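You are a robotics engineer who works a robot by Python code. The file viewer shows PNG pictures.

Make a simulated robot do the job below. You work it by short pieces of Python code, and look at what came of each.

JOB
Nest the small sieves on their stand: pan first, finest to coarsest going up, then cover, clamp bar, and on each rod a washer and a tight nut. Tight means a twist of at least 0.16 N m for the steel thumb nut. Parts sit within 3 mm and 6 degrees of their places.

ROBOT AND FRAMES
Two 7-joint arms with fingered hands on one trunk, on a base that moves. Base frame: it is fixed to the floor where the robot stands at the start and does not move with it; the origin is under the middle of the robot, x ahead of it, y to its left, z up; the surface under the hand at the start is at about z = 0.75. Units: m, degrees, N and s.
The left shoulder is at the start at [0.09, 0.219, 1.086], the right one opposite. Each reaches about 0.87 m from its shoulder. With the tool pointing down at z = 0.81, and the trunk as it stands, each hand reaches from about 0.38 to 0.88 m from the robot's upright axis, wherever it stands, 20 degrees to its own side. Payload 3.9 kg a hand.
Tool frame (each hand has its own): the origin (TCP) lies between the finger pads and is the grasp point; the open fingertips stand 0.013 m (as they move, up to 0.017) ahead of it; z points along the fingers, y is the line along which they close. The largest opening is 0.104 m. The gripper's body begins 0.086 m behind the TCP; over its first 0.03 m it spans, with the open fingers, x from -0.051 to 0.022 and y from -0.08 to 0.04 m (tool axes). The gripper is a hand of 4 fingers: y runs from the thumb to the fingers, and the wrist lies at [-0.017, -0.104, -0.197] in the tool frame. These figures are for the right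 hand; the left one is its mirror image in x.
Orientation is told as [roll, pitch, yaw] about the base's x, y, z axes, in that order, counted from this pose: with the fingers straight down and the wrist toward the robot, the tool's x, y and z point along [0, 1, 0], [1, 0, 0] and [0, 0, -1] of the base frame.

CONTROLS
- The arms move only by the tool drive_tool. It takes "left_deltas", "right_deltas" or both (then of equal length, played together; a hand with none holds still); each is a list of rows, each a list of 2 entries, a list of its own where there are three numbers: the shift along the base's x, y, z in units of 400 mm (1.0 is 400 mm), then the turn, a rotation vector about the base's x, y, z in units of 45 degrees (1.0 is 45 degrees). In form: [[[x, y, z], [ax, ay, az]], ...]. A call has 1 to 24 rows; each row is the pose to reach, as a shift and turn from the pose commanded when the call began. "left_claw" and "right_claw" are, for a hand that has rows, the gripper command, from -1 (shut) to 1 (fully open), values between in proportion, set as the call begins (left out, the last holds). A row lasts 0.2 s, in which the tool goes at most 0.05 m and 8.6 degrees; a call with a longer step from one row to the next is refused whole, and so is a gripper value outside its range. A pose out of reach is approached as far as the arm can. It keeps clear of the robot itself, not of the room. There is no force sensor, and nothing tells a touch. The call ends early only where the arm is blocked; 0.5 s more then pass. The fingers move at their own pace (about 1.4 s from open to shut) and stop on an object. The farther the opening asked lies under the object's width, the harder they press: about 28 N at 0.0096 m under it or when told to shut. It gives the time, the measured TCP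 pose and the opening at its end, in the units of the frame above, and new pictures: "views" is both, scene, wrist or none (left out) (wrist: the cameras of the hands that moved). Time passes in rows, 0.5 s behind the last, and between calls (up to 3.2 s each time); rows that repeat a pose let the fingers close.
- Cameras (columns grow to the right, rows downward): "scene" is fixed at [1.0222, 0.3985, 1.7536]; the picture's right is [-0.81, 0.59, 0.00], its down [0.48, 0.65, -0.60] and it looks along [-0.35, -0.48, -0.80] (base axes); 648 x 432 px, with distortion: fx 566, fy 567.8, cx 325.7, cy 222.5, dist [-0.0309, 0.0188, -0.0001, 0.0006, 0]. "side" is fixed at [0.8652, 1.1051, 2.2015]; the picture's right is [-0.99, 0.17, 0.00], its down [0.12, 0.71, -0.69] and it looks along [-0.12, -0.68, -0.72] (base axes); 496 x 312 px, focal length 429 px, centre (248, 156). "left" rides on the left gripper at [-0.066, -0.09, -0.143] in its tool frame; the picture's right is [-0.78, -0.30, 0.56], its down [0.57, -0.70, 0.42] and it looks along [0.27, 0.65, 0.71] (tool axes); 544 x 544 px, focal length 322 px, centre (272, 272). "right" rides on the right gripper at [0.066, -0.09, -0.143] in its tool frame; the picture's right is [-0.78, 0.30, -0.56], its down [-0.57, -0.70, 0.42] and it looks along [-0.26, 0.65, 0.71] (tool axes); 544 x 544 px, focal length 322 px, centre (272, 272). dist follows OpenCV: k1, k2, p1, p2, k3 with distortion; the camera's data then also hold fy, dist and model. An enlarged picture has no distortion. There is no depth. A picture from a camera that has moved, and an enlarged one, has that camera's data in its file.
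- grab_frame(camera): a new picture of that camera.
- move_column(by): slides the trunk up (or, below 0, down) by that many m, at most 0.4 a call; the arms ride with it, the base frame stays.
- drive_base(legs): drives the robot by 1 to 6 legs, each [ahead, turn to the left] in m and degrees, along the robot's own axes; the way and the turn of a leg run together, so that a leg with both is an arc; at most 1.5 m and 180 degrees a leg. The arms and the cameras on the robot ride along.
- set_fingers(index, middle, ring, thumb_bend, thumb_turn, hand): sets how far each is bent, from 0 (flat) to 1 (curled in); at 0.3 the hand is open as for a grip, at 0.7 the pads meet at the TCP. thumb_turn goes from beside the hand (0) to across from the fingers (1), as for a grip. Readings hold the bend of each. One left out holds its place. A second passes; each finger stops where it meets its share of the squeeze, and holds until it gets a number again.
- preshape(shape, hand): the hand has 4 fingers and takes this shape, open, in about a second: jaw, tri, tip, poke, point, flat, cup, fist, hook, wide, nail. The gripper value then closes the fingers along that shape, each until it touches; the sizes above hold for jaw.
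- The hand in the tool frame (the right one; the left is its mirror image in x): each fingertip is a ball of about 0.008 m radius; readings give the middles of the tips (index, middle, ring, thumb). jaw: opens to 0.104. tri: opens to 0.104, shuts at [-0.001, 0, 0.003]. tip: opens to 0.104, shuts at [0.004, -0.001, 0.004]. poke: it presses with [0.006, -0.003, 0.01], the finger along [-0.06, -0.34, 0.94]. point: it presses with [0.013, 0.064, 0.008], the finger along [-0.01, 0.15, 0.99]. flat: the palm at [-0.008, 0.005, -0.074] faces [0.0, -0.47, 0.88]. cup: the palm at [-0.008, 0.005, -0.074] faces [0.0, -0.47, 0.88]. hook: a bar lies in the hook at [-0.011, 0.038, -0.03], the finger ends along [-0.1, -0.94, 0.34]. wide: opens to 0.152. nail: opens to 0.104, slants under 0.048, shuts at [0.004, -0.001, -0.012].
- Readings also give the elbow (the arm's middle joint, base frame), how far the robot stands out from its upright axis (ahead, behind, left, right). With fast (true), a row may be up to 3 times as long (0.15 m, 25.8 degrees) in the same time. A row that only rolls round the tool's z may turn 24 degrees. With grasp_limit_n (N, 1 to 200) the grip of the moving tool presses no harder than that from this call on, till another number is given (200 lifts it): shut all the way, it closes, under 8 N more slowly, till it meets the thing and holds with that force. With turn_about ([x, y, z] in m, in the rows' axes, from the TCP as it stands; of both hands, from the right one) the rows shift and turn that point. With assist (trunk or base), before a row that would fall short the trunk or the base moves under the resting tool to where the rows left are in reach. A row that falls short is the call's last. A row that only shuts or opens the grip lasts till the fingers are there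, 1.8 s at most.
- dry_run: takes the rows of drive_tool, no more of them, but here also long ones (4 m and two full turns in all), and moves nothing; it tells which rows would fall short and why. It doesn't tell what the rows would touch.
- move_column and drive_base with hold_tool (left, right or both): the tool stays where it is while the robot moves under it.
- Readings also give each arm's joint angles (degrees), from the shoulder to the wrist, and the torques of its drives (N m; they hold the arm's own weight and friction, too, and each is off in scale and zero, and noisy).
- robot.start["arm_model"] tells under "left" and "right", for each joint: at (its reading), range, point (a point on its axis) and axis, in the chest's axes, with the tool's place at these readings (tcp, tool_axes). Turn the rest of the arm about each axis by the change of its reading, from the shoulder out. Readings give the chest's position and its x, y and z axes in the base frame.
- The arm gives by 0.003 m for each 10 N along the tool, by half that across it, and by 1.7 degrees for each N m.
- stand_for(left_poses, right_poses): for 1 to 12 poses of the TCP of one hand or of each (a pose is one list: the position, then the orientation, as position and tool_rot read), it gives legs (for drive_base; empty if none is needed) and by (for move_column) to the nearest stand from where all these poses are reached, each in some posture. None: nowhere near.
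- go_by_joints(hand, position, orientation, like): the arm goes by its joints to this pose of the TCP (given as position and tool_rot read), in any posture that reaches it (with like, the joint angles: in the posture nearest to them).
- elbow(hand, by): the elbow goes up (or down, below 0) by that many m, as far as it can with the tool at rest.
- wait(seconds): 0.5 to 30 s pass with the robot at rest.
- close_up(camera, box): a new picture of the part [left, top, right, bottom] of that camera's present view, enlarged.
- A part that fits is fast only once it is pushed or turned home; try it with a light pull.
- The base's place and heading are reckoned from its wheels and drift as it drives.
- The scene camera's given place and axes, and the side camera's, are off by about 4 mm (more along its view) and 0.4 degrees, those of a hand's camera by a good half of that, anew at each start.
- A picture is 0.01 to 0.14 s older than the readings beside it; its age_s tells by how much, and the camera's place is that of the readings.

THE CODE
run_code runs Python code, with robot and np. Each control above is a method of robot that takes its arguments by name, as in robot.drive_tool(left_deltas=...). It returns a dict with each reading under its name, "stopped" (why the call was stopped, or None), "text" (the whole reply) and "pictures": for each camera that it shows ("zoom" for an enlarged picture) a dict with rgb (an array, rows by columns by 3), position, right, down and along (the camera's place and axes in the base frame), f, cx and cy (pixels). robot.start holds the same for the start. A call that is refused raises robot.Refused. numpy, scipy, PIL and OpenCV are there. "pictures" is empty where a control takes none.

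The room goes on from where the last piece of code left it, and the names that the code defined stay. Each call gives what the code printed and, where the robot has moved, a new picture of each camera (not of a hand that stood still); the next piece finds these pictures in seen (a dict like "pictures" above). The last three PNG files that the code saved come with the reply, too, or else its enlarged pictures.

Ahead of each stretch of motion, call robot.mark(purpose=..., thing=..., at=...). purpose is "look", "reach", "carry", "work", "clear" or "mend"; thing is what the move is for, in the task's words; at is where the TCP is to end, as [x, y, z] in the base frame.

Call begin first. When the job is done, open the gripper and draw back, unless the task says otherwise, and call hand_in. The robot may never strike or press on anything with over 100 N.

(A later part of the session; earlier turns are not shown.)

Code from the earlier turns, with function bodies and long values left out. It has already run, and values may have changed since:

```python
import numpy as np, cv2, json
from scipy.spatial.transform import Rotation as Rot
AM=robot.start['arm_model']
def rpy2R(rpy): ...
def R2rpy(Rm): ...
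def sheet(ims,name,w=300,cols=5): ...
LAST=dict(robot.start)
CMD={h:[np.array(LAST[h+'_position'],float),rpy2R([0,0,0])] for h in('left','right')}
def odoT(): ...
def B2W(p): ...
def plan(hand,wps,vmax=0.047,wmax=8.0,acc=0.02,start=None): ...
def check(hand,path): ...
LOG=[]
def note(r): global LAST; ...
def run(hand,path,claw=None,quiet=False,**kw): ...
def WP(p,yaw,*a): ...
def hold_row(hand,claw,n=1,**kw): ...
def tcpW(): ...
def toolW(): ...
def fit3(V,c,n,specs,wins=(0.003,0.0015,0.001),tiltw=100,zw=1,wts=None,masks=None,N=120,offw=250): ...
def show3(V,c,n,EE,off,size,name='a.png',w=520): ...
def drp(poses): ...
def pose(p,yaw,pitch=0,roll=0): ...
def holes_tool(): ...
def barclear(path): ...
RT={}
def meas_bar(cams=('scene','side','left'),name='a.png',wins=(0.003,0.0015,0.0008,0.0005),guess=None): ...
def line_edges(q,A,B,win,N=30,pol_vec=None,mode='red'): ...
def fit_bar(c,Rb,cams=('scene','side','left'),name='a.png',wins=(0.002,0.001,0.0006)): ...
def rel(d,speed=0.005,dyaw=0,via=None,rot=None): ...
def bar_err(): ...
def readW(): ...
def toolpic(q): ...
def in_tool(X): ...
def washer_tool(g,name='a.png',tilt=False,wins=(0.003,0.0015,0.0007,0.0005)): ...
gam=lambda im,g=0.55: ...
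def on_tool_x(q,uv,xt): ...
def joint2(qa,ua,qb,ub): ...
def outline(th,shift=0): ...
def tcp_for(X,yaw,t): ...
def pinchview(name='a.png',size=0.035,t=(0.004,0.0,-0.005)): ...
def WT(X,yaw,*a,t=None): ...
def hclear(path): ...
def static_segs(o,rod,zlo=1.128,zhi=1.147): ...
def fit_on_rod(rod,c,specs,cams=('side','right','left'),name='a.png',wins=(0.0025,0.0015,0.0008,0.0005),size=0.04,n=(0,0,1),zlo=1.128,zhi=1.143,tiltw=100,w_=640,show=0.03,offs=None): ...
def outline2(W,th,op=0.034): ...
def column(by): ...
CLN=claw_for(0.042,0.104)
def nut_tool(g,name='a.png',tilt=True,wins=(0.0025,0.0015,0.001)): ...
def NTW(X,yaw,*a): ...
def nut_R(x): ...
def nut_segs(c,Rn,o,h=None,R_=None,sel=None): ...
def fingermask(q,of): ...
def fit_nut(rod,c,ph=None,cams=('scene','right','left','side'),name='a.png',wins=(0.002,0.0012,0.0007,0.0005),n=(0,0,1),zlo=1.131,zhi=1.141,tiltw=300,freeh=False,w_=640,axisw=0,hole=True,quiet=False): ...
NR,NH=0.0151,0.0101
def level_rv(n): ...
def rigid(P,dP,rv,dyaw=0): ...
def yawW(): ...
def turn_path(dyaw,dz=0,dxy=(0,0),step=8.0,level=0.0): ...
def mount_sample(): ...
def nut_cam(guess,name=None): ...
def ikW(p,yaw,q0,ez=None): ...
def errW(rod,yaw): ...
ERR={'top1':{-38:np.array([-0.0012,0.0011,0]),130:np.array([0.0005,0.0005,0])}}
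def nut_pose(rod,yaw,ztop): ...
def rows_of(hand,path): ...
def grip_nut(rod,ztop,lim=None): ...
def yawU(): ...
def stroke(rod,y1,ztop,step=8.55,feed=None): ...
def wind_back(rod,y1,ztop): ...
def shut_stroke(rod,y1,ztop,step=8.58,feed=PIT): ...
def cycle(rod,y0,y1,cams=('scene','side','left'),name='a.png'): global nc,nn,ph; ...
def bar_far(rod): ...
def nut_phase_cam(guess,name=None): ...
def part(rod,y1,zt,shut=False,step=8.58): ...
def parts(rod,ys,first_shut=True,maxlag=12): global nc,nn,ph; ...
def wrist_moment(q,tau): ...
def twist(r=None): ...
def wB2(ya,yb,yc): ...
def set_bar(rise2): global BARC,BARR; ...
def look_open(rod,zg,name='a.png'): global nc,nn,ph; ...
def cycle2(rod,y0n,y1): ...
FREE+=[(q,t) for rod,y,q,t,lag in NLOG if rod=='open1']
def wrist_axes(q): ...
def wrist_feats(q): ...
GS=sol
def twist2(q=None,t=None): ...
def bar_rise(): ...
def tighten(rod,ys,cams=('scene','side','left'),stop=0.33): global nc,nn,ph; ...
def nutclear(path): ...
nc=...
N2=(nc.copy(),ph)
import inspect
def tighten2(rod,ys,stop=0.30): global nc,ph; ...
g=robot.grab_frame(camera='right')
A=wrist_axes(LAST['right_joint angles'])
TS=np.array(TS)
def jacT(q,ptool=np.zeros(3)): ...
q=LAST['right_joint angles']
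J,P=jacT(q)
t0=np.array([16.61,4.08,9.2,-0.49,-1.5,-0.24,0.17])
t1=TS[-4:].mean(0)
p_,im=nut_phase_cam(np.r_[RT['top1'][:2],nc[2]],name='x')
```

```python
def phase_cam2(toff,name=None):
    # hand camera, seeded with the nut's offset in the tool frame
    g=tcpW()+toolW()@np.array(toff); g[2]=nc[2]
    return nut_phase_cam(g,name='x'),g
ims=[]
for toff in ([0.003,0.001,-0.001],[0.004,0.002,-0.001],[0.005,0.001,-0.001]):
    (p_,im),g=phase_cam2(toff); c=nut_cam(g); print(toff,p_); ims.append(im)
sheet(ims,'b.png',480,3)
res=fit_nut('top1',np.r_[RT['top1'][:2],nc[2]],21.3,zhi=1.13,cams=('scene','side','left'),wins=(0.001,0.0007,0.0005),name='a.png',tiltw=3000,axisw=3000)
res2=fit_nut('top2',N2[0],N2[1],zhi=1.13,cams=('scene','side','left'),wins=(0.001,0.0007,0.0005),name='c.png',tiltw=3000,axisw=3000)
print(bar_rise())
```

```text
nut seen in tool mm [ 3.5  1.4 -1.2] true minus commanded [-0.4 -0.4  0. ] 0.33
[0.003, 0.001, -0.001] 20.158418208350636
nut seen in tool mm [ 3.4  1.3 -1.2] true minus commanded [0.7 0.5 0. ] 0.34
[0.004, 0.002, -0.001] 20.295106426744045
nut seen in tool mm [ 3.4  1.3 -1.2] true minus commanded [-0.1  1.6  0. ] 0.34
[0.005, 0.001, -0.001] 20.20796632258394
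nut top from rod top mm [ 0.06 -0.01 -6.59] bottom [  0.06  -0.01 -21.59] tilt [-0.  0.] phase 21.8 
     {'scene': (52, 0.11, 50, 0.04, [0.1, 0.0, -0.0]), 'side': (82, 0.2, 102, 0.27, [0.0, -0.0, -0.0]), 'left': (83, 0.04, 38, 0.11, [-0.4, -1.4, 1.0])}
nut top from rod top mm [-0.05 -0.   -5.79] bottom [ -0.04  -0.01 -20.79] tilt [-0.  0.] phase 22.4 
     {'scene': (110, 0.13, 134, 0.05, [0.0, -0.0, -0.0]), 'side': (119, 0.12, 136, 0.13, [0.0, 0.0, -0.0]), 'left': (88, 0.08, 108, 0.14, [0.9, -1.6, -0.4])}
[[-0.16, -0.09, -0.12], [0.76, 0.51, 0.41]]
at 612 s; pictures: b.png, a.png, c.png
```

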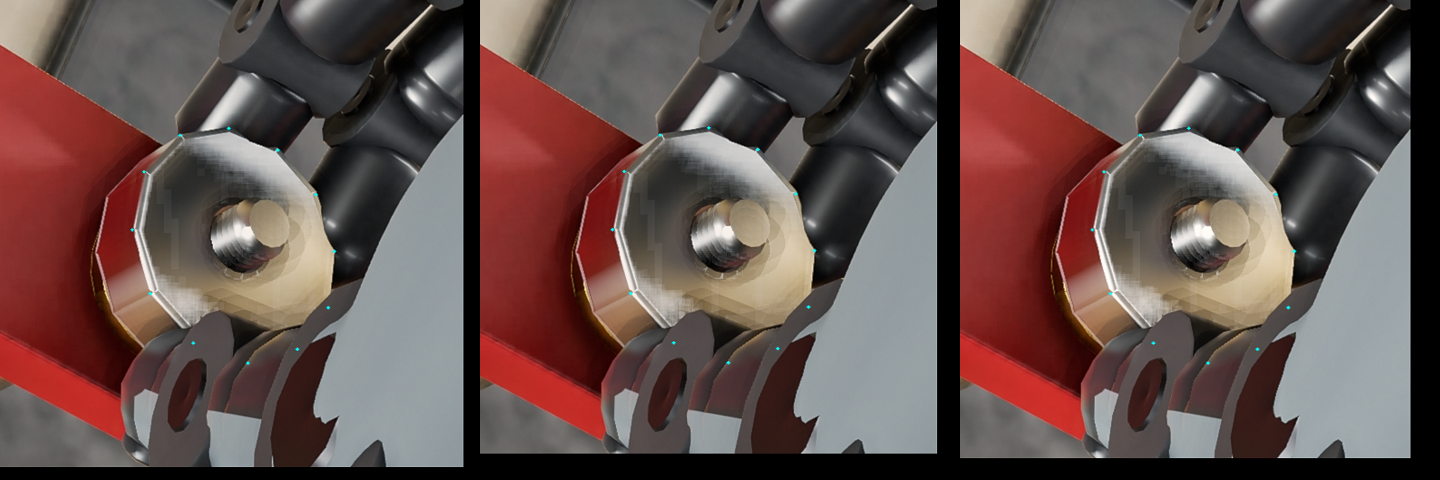

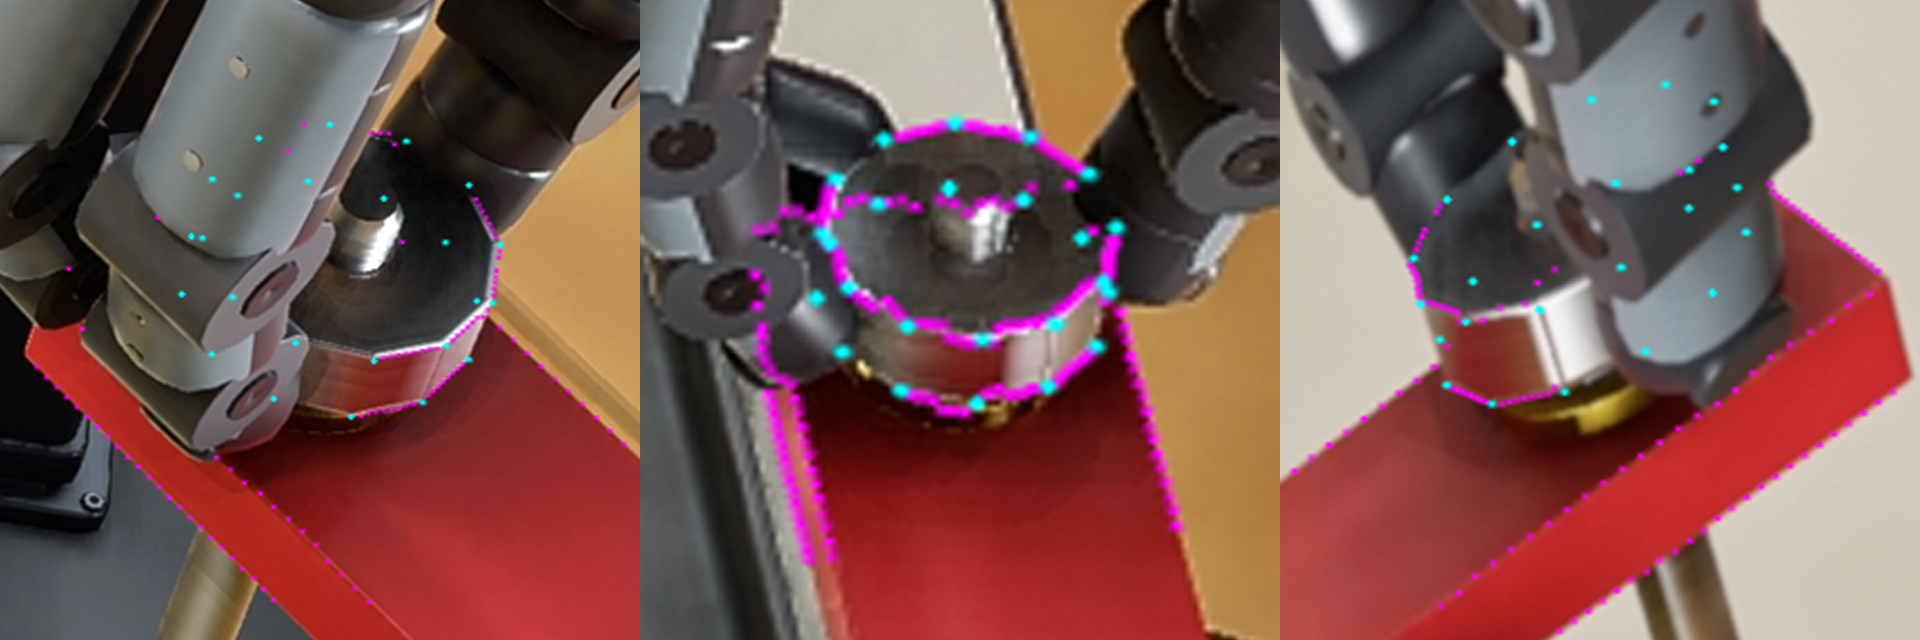

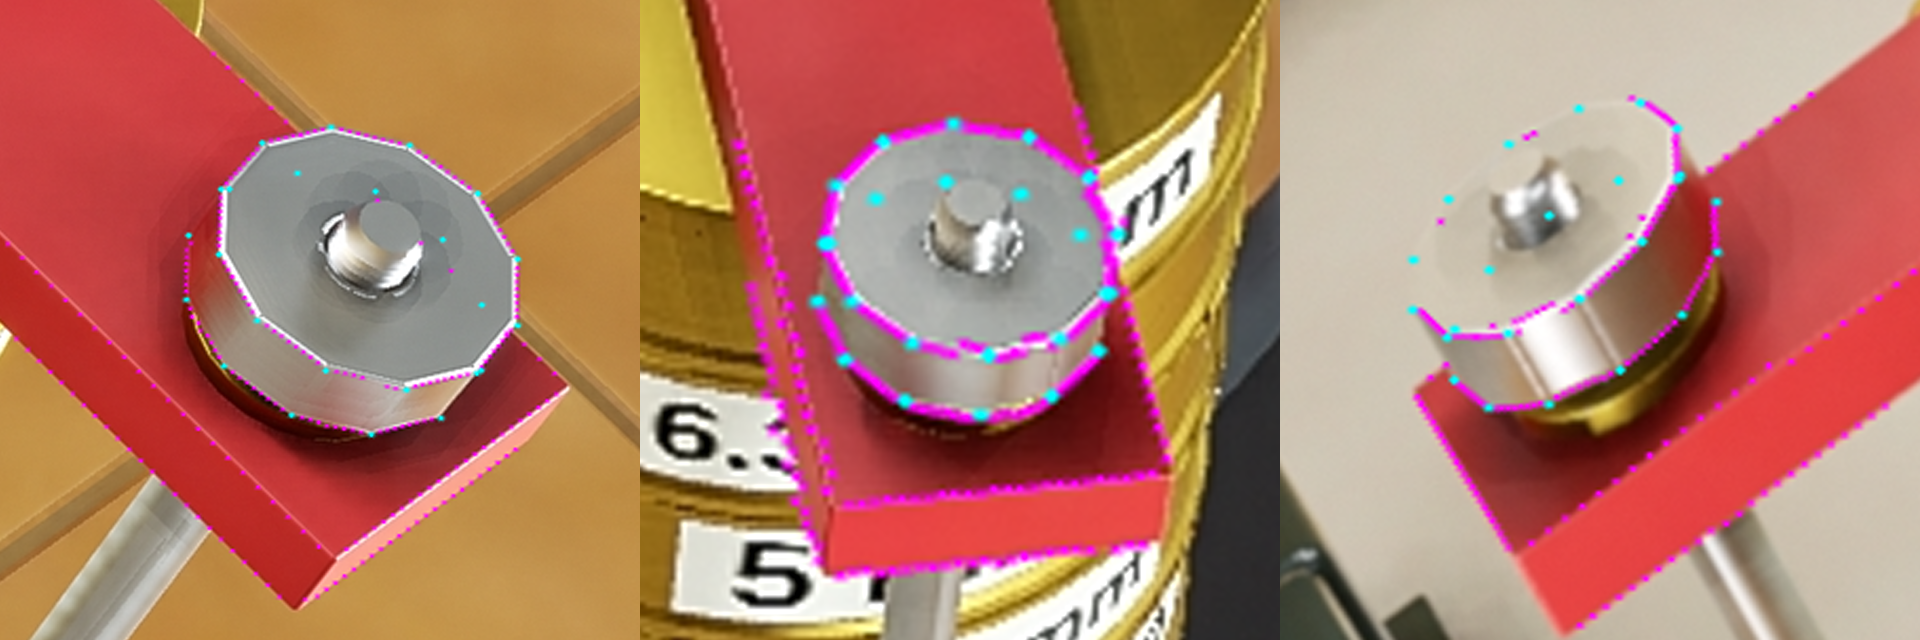

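```python
def wrench(r=None,n=None):
    r=r or LAST; q=r['right_joint angles']; t=np.array(r['right_joint torques'][4:]) if n is None else n
    J,_=jacT(q,np.array([0,0,0.003])); d=t-wrist_feats(q)@GS
    off=toolW().T@(odoT()[0]@(np.array(r['right_position'])-CMD['right'][0]))
    x=np.linalg.solve(J[4:][:,[0,1,5]],d)
    return 'Fx,Fy,tz',np.round(x,2).tolist(),'dt',np.round(d,2).tolist(),'off tool mm',np.round(off*1000,1).tolist(),'yaw',r['right_tool_rot'],'tips',[p[:2] for p in r['right_fingertips'][:2]+r['right_fingertips'][3:]]
print(wrench())
robot.mark(purpose='work',thing='nut',at=[float(v) for v in CMD['right'][0]])
zt=1.1437; ims=[]
for ys in ((-14,-21),):
    r=run('right',[nut_pose('top1',y,zt) for y in ys],quiet=True); print(wrench())
    c=nut_cam(tcpW()+toolW()@np.array([0.002,0.001,-0.001])); p_,im=nut_phase_cam(c,name='x'); ims.append(im); print('phase',p_)
sheet(ims,'a.png',480,1)
```

```text
('Fx,Fy,tz', [9.27, 0.46, 0.31], 'dt', [-1.31, 1.32, 0.59], 'off tool mm', [-5.9, -0.1, 0.8], 'yaw', [-0.2, 0.1, -6.8], 'tips', [[0.0074, 0.0178], [-0.0113, 0.013], [0.0004, -0.0197]])
!! clock: 612.5
left_position: [0.0704, 0.4355, 1.3816]
left_tool_rot: [0.3, -0.2, 3.7]
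left_opening: 0.1038
left_shape: jaw
left_bend: [0.3, 0.3, 0.3, 0.3, 0.98]
left_fingertips: [[-0.0119, 0.0588, 0.0031], [0.0115, 0.0604, 0.0043], [0.0358, 0.0599, 0.0001], [0.0007, -0.0607, 0.0013]]
left_joint angles: [-43.6, 92.6, 74.4, 94.0, 122.5, -91.5, -32.4]
left_joint torques: [3.84, 8.54, 9.79, -0.13, -0.11, 0.6, 0.02]
left_elbow: [-0.1927, 0.1845, 1.4111]
right_position: [0.5648, 0.1459, 1.1417]
right_tool_rot: [-0.6, -0.3, -20.9]
right_opening: 0.0157
right_shape: tri
right_bend: [0.61, 0.71, 1.0, 0.61, 1.0]
right_fingertips: [[0.0083, 0.0196, 0.0041], [-0.0102, 0.008, 0.0015], [-0.0304, -0.0033, -0.0652], [0.0003, -0.0166, 0.0022]]
right_joint angles: [92.9, 31.9, -89.1, 96.2, 74.3, -105.0, 143.8]
right_joint torques: [19.92, 5.77, 11.14, -4.42, -3.99, 0.77, 0.68]
right_elbow: [0.571, -0.1566, 1.4034]
right joints allow a turn about the tool's z of: [40.0, -290.0]
trunk travel left (down, up): [-0.812, 0.128]
robot x, y, heading: [0.1216, -0.2161, 41.7]
stands out: [0.613, 0.241, 0.642, 0.32]
chest position: [0.119, -0.2201, 1.3578]
chest axes: [[0.7471, 0.6647, 0.0028], [-0.6647, 0.7471, 0.001], [-0.0015, -0.0026, 1.0]]
t 612.5 right [0.5648 0.1459 1.1417] [-0.6, -0.3, -20.9] cmd [0.5689 0.155  1.1427] [  0.    0.  -21.5] open 0.0157 
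  q [92.9, 31.9, -89.1, 96.2, 74.3, -105.0, 143.8] elbow [0.571, -0.1566, 1.4034] chest [0.119, -0.2201, 1.3578] stopped None
Traceback (most recent call last):
  File "code180", line 11, in <module>
    r=run('right',[nut_pose('top1',y,zt) for y in ys],quiet=True); print(wrench())
  File "code20", line 65, in run
    print('!!',r['text']); show(hand); raise RuntimeError('move fell short')
                                       ^^^^^^^^^^^^^^^^^^^^^^^^^^^^^^^^^^^^^
RuntimeError: move fell short
at 612 s; pictures: scene, right, side
```

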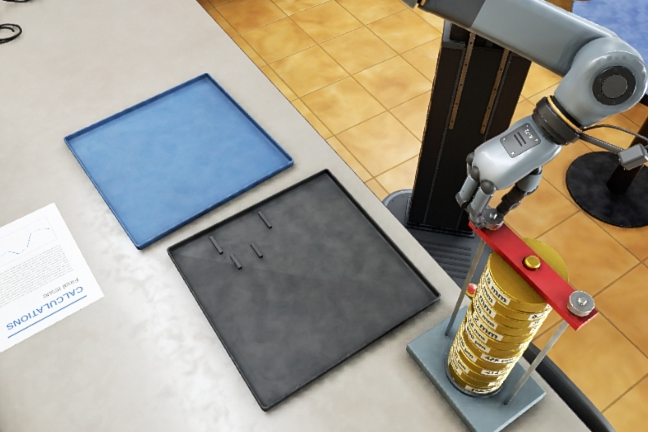

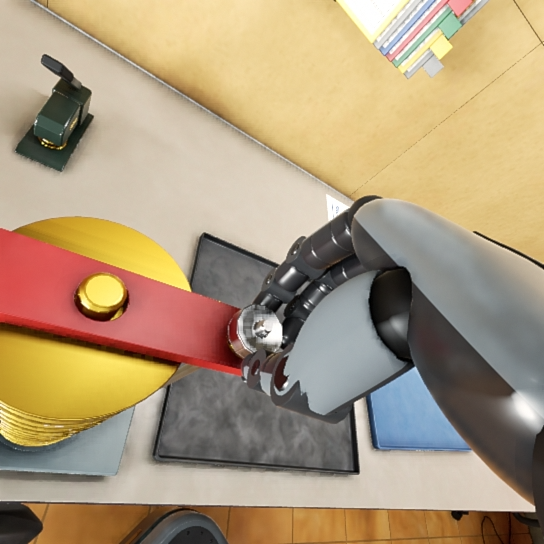

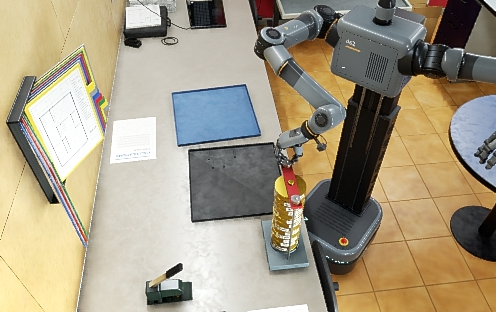

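```python
print(wrench())
try:
    c=nut_cam(tcpW()+toolW()@np.array([0.005,0.000,-0.002])); p_,im=nut_phase_cam(c,name='x'); print('phase loaded',p_); sheet([im],'b.png',480,1)
except Exception as e: print(e)
robot.mark(purpose='mend',thing='nut',at=[float(v) for v in CMD['right'][0]])
r=run('right',[(CMD['right'][0].copy(),CMD['right'][1].copy())]*3,claw=CLN,quiet=True)
print(r['right_opening'],wrench())
res=fit_nut('top1',np.r_[RT['top1'][:2],nc[2]],None,zhi=1.13,cams=('scene','side','left'),wins=(0.001,0.0007,0.0005),name='a.png',tiltw=3000)
res2=fit_nut('top2',N2[0],N2[1],zhi=1.13,cams=('scene','side','left'),wins=(0.001,0.0007,0.0005),name=None,tiltw=3000)
c=nut_cam(np.r_[RT['top1'][:2],nc[2]]); print('hand cam phase',nut_phase_cam(c)[0]); print(bar_rise())
```

```text
('Fx,Fy,tz', [14.84, 3.61, 0.1], 'dt', [-2.85, 1.31, 0.67], 'off tool mm', [-10.0, -0.5, 1.0], 'yaw', [-0.6, -0.3, -20.9], 'tips', [[0.0083, 0.0196], [-0.0102, 0.008], [0.0003, -0.0166]])
nut seen in tool mm [ 7.2  1.3 -2. ] true minus commanded [-2.  -1.6  0. ] 0.39
phase loaded 20.769600664578135
0.0436 ('Fx,Fy,tz', [0.38, 0.35, -0.03], 'dt', [-0.1, 0.0, -0.01], 'off tool mm', [-0.5, -1.7, 0.3], 'yaw', [-0.2, -0.1, -21.3], 'tips', [[0.0094, 0.0291], [-0.0112, 0.0295], [0.0003, -0.0296]])
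nut top from rod top mm [ 0.23  0.06 -6.43] bottom [  0.23   0.06 -21.43] tilt [-0.  0.] phase 23.0 
     {'scene': (58, 0.13, 124, 0.09, [0.0, 0.0, -0.0]), 'side': (84, 0.13, 136, 0.21, [0.0, 0.0, -0.0]), 'left': (80, 0.08, 40, 0.12, [1.8, -0.8, -0.4])}
nut top from rod top mm [-0.11 -0.02 -5.85] bottom [ -0.1   -0.02 -20.85] tilt [-0.  0.] phase 22.4 
     {'scene': (109, 0.12, 134, 0.05, [0.0, 0.0, -0.0]), 'side': (119, 0.12, 136, 0.14, [0.0, 0.0, -0.0]), 'left': (87, 0.05, 105, 0.13, [0.8, -0.5, 0.2])}
nut seen in tool mm [-1.1  2.  -1.1] true minus commanded [-2.2  0.9  0. ] 0.38
hand cam phase 22.62906731759773
[[-0.03, -0.09, -0.07], [0.76, 0.51, 0.45]]
at 614 s; pictures: scene, right, left, side, b.png, a.png
```

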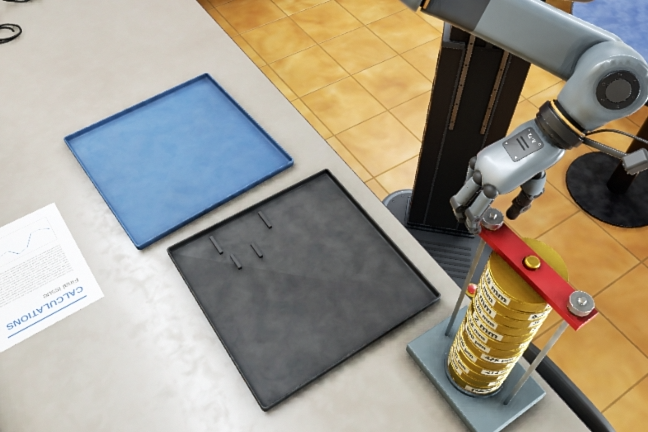

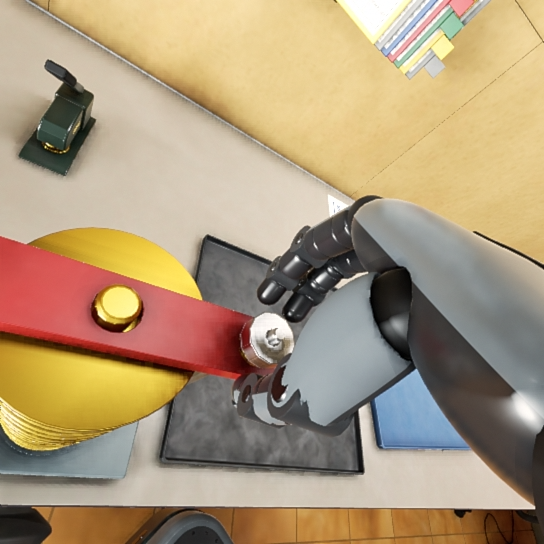

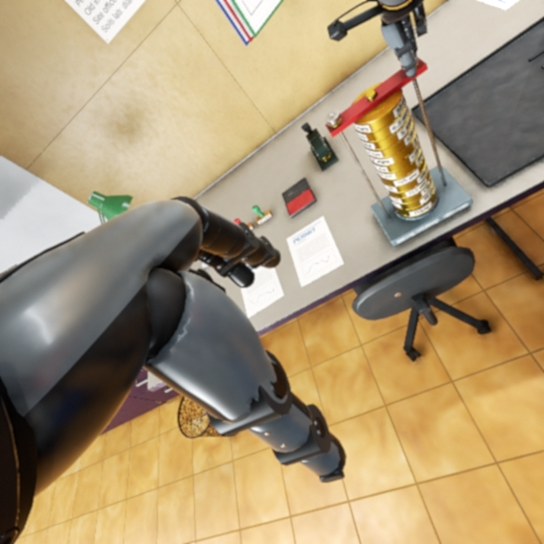

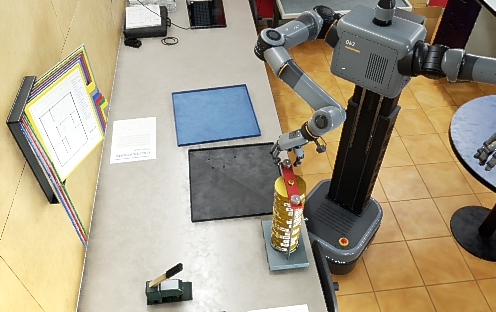

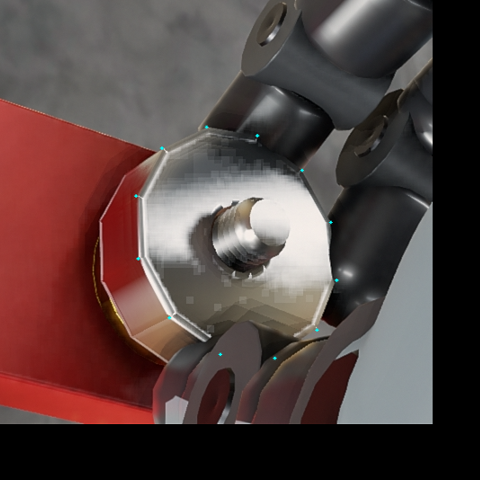

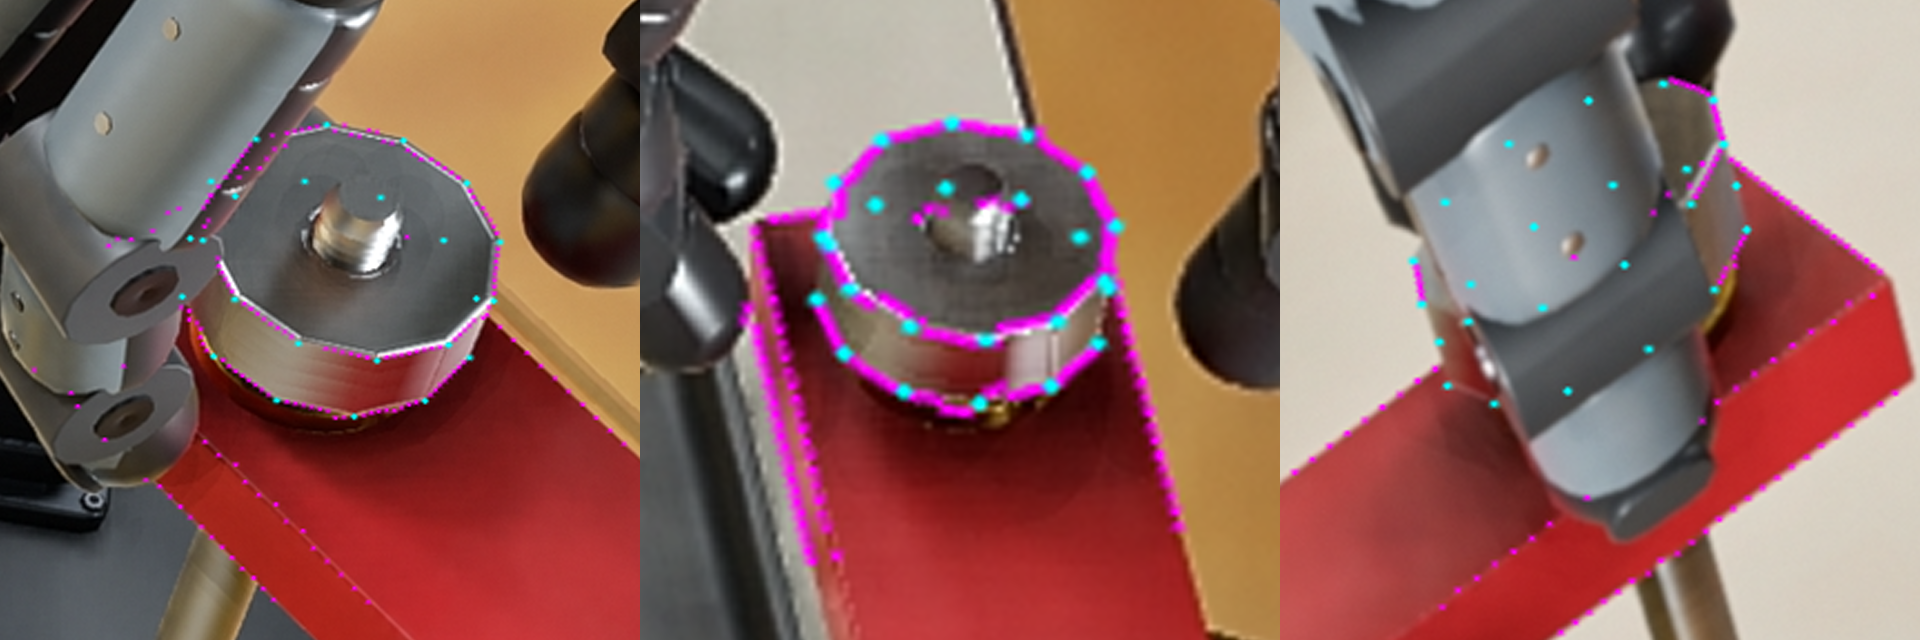

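```python
for e in LOG[-42:]:
    hand,phs,c,cr,p,pr,q=e; R=rpy2R(cr); print(np.round(c,4),'yaw %.1f'%cr[2],'off tool',np.round(R.T@(p-c)*1000,1),'rot err',np.round(pr-cr,1))
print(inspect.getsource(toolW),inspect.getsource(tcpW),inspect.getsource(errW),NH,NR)
import json; print(robot.start.keys()); print(robot.start['text'][:3000])
```

```text
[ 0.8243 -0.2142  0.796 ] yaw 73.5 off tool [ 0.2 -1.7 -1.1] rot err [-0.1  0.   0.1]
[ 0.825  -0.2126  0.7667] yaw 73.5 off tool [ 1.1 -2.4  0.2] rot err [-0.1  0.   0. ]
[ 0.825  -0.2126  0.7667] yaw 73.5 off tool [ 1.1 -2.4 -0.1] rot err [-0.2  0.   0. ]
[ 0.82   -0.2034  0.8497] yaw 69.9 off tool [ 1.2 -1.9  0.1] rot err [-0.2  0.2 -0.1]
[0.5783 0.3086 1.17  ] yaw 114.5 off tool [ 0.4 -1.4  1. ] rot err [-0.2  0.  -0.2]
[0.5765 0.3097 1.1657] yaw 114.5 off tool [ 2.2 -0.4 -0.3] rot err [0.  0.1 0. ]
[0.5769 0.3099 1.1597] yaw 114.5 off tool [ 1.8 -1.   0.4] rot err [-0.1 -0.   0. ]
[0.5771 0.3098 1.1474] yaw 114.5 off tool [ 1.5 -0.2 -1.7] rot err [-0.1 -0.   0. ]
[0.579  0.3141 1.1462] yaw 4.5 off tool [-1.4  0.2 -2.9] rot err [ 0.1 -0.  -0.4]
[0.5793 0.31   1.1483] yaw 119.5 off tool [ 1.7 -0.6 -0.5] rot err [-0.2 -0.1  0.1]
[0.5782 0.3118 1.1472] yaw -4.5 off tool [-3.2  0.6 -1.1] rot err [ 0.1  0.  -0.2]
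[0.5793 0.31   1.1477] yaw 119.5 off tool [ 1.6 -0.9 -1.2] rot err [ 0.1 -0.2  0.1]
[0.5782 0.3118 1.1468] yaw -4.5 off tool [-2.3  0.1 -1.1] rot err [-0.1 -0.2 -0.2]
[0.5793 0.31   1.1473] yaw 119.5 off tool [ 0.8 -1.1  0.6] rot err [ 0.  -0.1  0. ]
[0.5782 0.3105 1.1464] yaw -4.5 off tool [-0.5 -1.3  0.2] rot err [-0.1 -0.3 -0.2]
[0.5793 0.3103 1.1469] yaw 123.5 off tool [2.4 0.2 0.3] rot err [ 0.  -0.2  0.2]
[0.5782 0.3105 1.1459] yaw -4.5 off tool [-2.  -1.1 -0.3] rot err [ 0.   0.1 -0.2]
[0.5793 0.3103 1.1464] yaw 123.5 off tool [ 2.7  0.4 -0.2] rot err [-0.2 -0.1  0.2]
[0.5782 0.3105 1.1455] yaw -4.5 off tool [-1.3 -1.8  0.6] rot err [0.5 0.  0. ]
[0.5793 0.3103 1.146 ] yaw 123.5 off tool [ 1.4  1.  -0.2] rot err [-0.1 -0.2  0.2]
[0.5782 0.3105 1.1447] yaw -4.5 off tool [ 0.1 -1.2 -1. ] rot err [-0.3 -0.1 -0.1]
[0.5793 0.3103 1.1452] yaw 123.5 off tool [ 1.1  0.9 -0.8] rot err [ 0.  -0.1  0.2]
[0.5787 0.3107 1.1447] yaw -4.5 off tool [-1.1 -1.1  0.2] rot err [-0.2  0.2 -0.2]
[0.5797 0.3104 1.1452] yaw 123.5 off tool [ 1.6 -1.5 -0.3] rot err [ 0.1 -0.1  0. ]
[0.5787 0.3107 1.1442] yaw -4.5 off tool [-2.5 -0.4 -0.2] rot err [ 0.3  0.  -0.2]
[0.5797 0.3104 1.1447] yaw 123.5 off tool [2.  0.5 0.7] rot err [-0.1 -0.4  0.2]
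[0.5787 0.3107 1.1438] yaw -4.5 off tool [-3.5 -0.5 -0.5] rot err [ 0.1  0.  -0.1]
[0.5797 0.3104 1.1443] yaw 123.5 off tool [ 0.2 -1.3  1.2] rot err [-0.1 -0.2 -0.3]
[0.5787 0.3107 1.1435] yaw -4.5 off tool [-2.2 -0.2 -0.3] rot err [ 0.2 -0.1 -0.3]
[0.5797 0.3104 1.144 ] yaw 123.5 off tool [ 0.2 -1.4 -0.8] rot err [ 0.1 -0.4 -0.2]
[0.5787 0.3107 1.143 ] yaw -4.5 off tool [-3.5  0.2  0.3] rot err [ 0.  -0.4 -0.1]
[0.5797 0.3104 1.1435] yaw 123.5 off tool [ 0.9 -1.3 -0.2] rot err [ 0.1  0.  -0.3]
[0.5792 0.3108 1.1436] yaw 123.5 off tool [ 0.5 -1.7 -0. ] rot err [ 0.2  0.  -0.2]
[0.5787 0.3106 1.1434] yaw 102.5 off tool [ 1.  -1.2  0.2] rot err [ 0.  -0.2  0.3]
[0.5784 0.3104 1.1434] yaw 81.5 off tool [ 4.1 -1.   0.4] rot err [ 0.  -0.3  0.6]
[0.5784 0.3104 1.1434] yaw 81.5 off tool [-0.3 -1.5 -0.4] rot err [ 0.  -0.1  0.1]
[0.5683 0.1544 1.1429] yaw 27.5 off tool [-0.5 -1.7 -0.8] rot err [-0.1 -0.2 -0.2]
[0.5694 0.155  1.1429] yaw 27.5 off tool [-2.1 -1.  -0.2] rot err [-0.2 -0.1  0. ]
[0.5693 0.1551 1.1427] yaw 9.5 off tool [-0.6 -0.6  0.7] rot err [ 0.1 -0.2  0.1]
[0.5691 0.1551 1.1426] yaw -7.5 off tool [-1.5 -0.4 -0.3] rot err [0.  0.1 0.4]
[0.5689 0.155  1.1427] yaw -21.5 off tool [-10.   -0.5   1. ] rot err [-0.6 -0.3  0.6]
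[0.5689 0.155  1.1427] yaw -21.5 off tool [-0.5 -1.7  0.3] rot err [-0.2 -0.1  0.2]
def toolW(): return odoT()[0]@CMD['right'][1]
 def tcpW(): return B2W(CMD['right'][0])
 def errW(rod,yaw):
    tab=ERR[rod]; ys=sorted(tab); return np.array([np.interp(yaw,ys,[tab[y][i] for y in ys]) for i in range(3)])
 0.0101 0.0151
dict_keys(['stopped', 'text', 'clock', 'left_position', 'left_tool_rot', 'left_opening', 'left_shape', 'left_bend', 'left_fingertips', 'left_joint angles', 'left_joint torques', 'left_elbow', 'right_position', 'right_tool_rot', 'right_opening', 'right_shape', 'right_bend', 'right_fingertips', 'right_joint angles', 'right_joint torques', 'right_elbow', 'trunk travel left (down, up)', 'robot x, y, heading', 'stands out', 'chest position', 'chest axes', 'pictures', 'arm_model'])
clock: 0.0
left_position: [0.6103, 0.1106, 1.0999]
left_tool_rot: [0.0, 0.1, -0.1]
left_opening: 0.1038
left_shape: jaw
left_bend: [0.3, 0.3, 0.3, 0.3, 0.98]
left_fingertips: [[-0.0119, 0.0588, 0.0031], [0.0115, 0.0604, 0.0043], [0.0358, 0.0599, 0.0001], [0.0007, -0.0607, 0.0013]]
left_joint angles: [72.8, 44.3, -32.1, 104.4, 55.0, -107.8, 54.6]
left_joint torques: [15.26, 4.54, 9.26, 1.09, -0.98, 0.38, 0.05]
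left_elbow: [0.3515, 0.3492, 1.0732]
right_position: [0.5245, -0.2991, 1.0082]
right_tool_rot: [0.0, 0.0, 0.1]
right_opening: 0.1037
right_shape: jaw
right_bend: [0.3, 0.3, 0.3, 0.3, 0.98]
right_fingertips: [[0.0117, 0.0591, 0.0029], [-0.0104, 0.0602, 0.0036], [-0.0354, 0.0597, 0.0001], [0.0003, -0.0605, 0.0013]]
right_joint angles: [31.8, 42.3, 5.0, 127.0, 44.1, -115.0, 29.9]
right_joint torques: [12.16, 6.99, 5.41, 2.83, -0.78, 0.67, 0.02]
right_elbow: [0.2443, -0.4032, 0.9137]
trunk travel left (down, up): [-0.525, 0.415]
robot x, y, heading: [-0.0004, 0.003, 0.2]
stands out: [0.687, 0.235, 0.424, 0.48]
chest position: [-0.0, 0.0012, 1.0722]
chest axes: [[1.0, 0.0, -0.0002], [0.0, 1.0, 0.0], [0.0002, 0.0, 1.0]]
at 614 s; pictures: none, as the robot has not moved
```

```python
ERR['top1'][-21]=np.array([-0.0022,0.0009,0]); ERR['top1'][-38]=np.array([-0.0016,0.0010,0]); HN=np.array([-0.0026,0.001,-0.001]); zt=1.1437; nc=np.r_[RT['top1'][:2],zt]
P=nut_pose('top1',14,zt); robot.mark(purpose='work',thing='nut',at=[float(v) for v in P[0]])
path=[tuple(CMD['right'])]+[nut_pose('top1',y,zt) for y in (-4,7,14)]
print(check('right',path))
r=run('right',path[1:],quiet=True); print('free',wrench())
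c=nut_cam(np.r_[RT['top1'][:2],zt]); print('phase',nut_phase_cam(c)[0])
```

```text
every row is in reach
free ('Fx,Fy,tz', [0.4, 0.46, -0.01], 'dt', [-0.11, 0.04, 0.01], 'off tool mm', [0.3, -1.6, -0.2], 'yaw', [-0.3, -0.1, 13.6], 'tips', [[0.0094, 0.0291], [-0.0112, 0.0295], [0.0003, -0.0296]])
nut seen in tool mm [-2.5  0.8 -1. ] true minus commanded [-2.4 -0.3  0. ] 0.28
phase 22.744355826842796
at 615 s; pictures: scene, right, side, 1967_zoom.png, 1969_zoom.png
```

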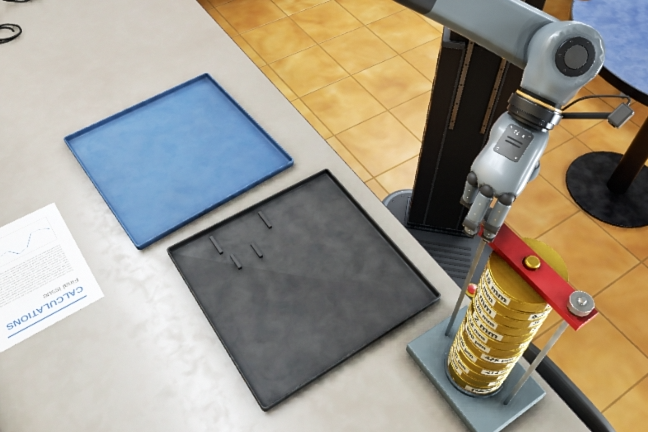

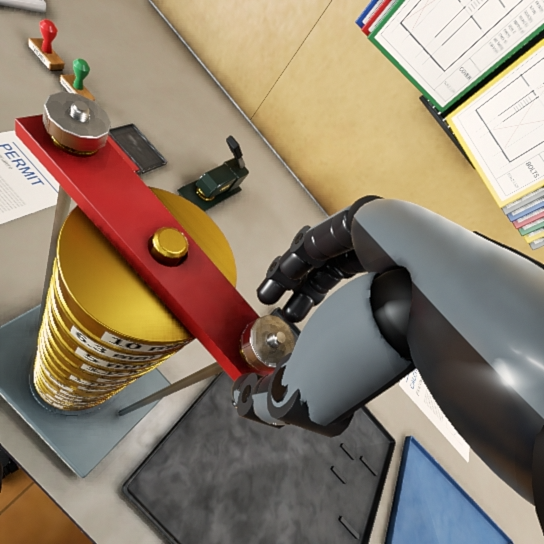

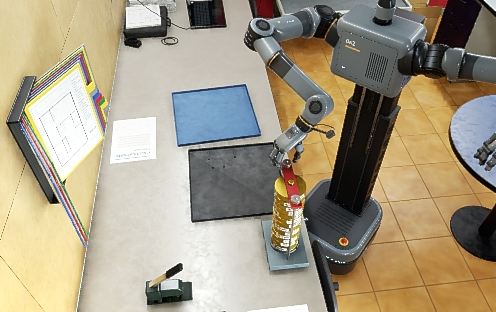

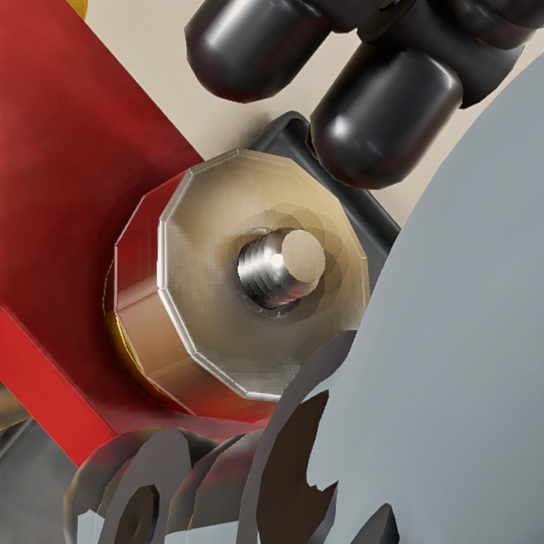

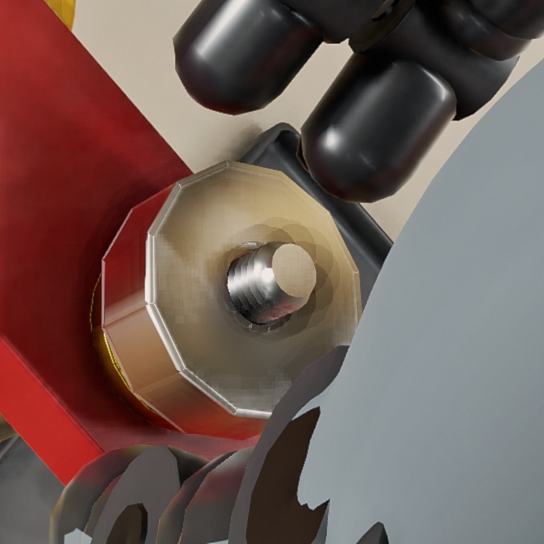

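```python
ims=[]
def rep(tag):
    w=wrench(); print(tag,w,LAST['right_opening'],LAST['right_bend'])
    c=nut_cam(tcpW()+toolW()@(HN-np.array([w[5][0],0,0])/1000)); p_,im=nut_phase_cam(c,name='x'); ims.append(im); print('    phase %.1f'%p_); return w
r=hold_row('right',-1,5,quiet=True); rep('grip')
for ys in ((8,2),(-4,-10)):
    r=run('right',[nut_pose('top1',y,zt) for y in ys],quiet=True); w=rep(ys[-1])
    if abs(w[5][0])>4: break
sheet(ims,'a.png',480,3)
```

```text
grip ('Fx,Fy,tz', [0.58, 4.59, -0.04], 'dt', [-0.68, -0.34, 0.05], 'off tool mm', [-1.4, -2.5, -0.9], 'yaw', [-0.3, 0.0, 13.5], 'tips', [[0.008, 0.017], [-0.0109, 0.0166], [-0.0017, -0.0183]]) 0.0205 [0.64, 0.64, 1.0, 0.61, 1.0]
nut seen in tool mm [-2.6  2.  -1. ] true minus commanded [-1.4  1.1  0. ] 0.32
    phase 22.5
2 ('Fx,Fy,tz', [-2.13, 3.49, 0.18], 'dt', [-0.07, -0.91, 0.11], 'off tool mm', [-0.6, -1.1, 0.6], 'yaw', [-0.2, 0.1, 1.6], 'tips', [[0.008, 0.017], [-0.0109, 0.0166], [-0.0039, -0.0189]]) 0.0191 [0.64, 0.63, 1.0, 0.61, 1.0]
nut seen in tool mm [-4.1  1.7 -1. ] true minus commanded [-0.8  2.1  0. ] 0.25
    phase 20.6
-10 ('Fx,Fy,tz', [3.11, 4.16, 0.3], 'dt', [-0.82, -0.27, 0.41], 'off tool mm', [-1.2, -0.6, 0.2], 'yaw', [-0.1, 0.1, -10.0], 'tips', [[0.008, 0.0164], [-0.0108, 0.0157], [-0.0055, -0.0188]]) 0.0178 [0.64, 0.64, 1.0, 0.61, 1.0]
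nut seen in tool mm [-2.3  1.2 -1. ] true minus commanded [-0.1  0.9  0. ] 0.29
    phase 20.5
at 619 s; pictures: scene, right, side, a.png
```

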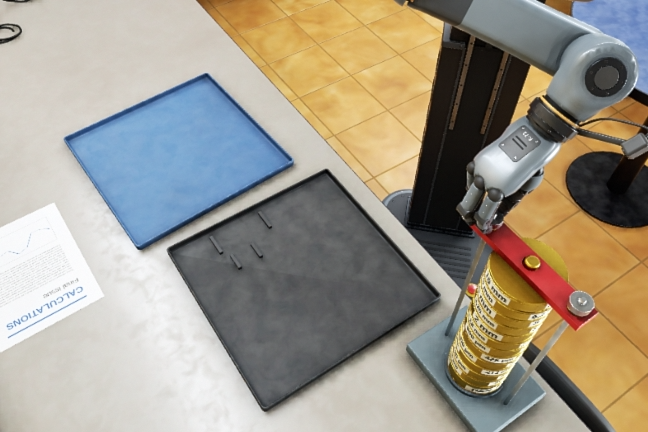

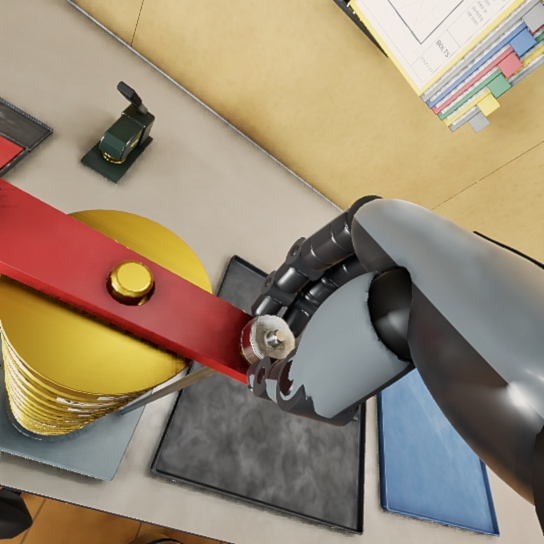

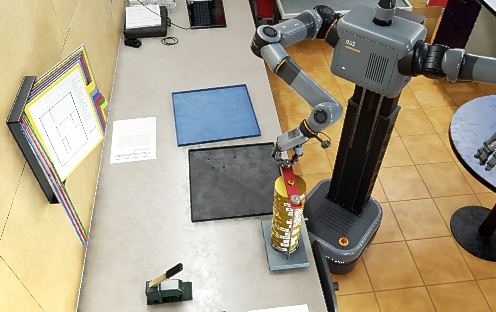

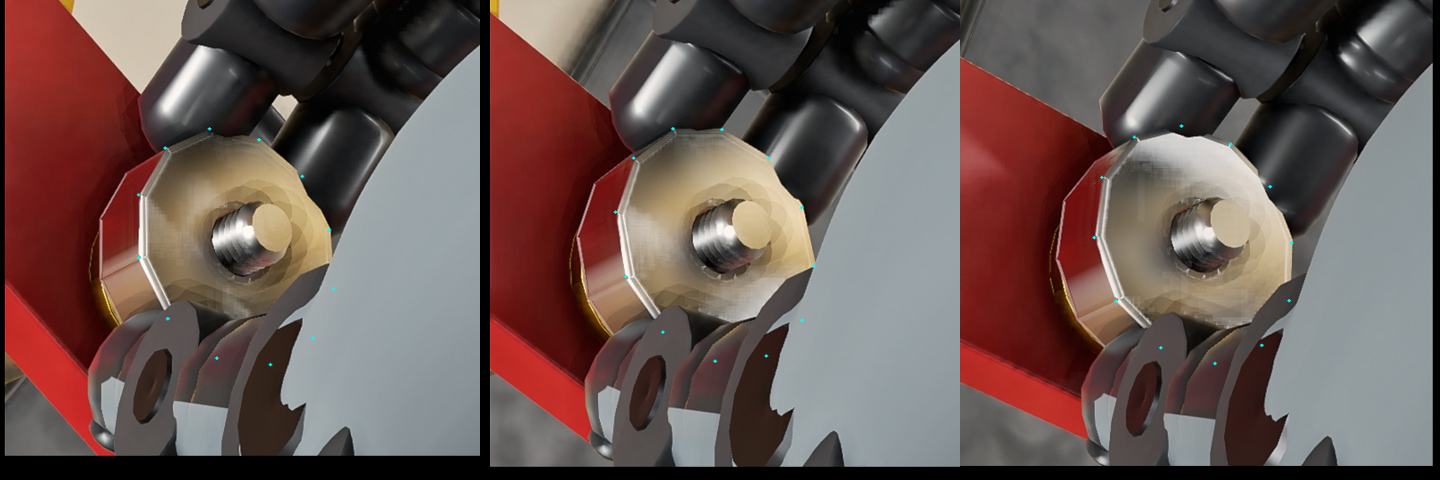

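```python
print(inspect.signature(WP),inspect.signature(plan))
p0=tcpW(); y0=yawU()
END=np.array([0.53,0.03,1.25])
wps=[WP(p0+[0,0,0.055],y0,0.02,0.12),WP(END,5,0.0,0.2)]
path=plan('right',wps); print(len(path),check('right',path))
for p,R in path: print(np.round(B2W(p),4),np.round(R2rpy(R),1))
```

```text
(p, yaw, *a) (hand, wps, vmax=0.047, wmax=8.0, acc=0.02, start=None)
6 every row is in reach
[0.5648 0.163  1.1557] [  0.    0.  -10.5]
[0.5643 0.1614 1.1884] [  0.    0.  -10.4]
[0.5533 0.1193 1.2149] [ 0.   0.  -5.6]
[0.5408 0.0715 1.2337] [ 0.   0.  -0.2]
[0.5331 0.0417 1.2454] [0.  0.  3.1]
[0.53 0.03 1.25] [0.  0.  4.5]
at 619 s; pictures: scene, side
```

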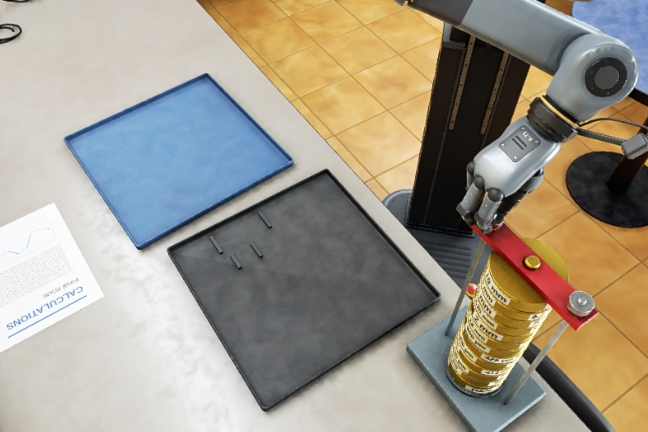

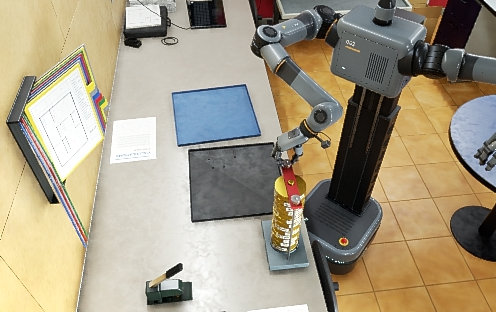

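```python
robot.mark(purpose='clear',thing='nut',at=[float(v) for v in path[-1][0]])
hold=(CMD['right'][0].copy(),CMD['right'][1].copy())
r=run('right',[hold]*3+list(path),claw=1)
N1f=fit_nut('top1',np.r_[RT['top1'][:2],1.1437],None,zhi=1.13,cams=('scene','side','left'),wins=(0.001,0.0007,0.0005),name='a.png',tiltw=300)
N2f=fit_nut('top2',N2[0],None,zhi=1.13,cams=('scene','side','left'),wins=(0.001,0.0007,0.0005),name='b.png',tiltw=300)
print(bar_rise())
```

```text
Traceback (most recent call last):
  File "code186", line 3, in <module>
    r=run('right',[hold]*3+list(path),claw=1)
  File "code20", line 61, in run
    r=note(robot.drive_tool(**a,**kw)); CMD[hand]=[ch[-1][0].copy(),ch[-1][1].copy()]
           ~~~~~~~~~~~~~~~~^^^^^^^^^^
Refused: row 6 steps farther than a row can; nothing moved
at 619 s; pictures: scene, side
```

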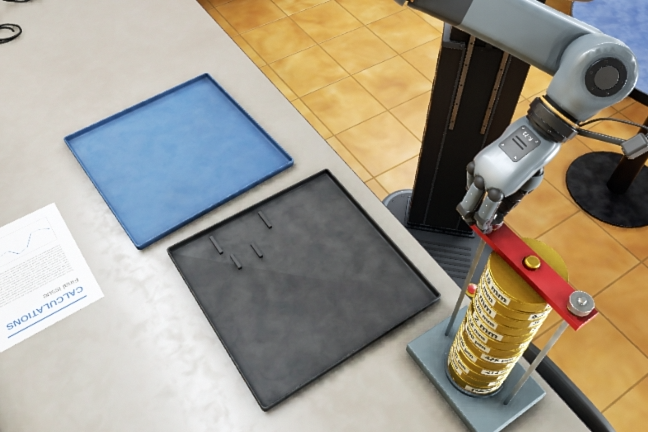

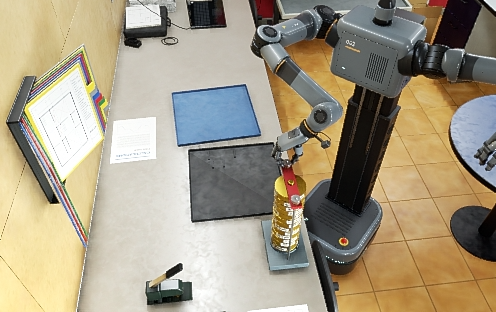

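```python
wps=[WP(p0+[0,0,0.055],y0,0.02,0.035),WP(END,5,0.0,0.045)]
path=plan('right',wps); st_=[np.linalg.norm(b[0]-a[0]) for a,b in zip([hold]+list(path),path)]; print(np.round(st_,3),check('right',path))
assert max(st_)<0.049
robot.mark(purpose='clear',thing='nut',at=[float(v) for v in path[-1][0]])
r=run('right',[hold]*3+list(path),claw=1)
N1f=fit_nut('top1',np.r_[RT['top1'][:2],1.1437],None,zhi=1.13,cams=('scene','side','left'),wins=(0.001,0.0007,0.0005),name='a.png',tiltw=300)
N2f=fit_nut('top2',N2[0],None,zhi=1.13,cams=('scene','side','left'),wins=(0.001,0.0007,0.0005),name='b.png',tiltw=300)
print(bar_rise())
```

```text
[0.011 0.028 0.035 0.041 0.041 0.028 0.011] every row is in reach
t 626.6 right [0.5335 0.0221 1.2499] [0.0, 0.0, 4.3] cmd [0.534  0.0237 1.25  ] [0.  0.  4.5] open 0.0963 
  q [102.2, 65.6, -83.4, 138.6, 78.2, -100.8, 129.3] elbow [0.603, -0.3077, 1.4864] chest [0.1209, -0.2161, 1.3584] stopped None
nut top from rod top mm [ 0.12  0.12 -6.38] bottom [  0.26   0.03 -21.38] tilt [-0.5  0.4] phase 21.6 
     {'scene': (79, 0.11, 136, 0.04, [0.1, -0.0, -0.1]), 'side': (84, 0.19, 136, 0.17, [0.0, 0.0, -0.0]), 'left': (85, 0.07, 98, 0.08, [-0.2, 0.1, -1.1])}
nut top from rod top mm [-0.12 -0.02 -5.8 ] bottom [  0.01  -0.03 -20.8 ] tilt [-0.5  0. ] phase 22.4 
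     {'scene': (110, 0.14, 134, 0.05, [0.0, -0.0, -0.0]), 'side': (119, 0.12, 136, 0.14, [0.0, 0.0, -0.0]), 'left': (88, 0.06, 101, 0.11, [-0.2, 0.2, -1.5])}
[[-0.19, -0.34, -0.17], [0.66, 0.43, 0.41]]
at 634 s; pictures: scene, right, side, a.png, b.png
```

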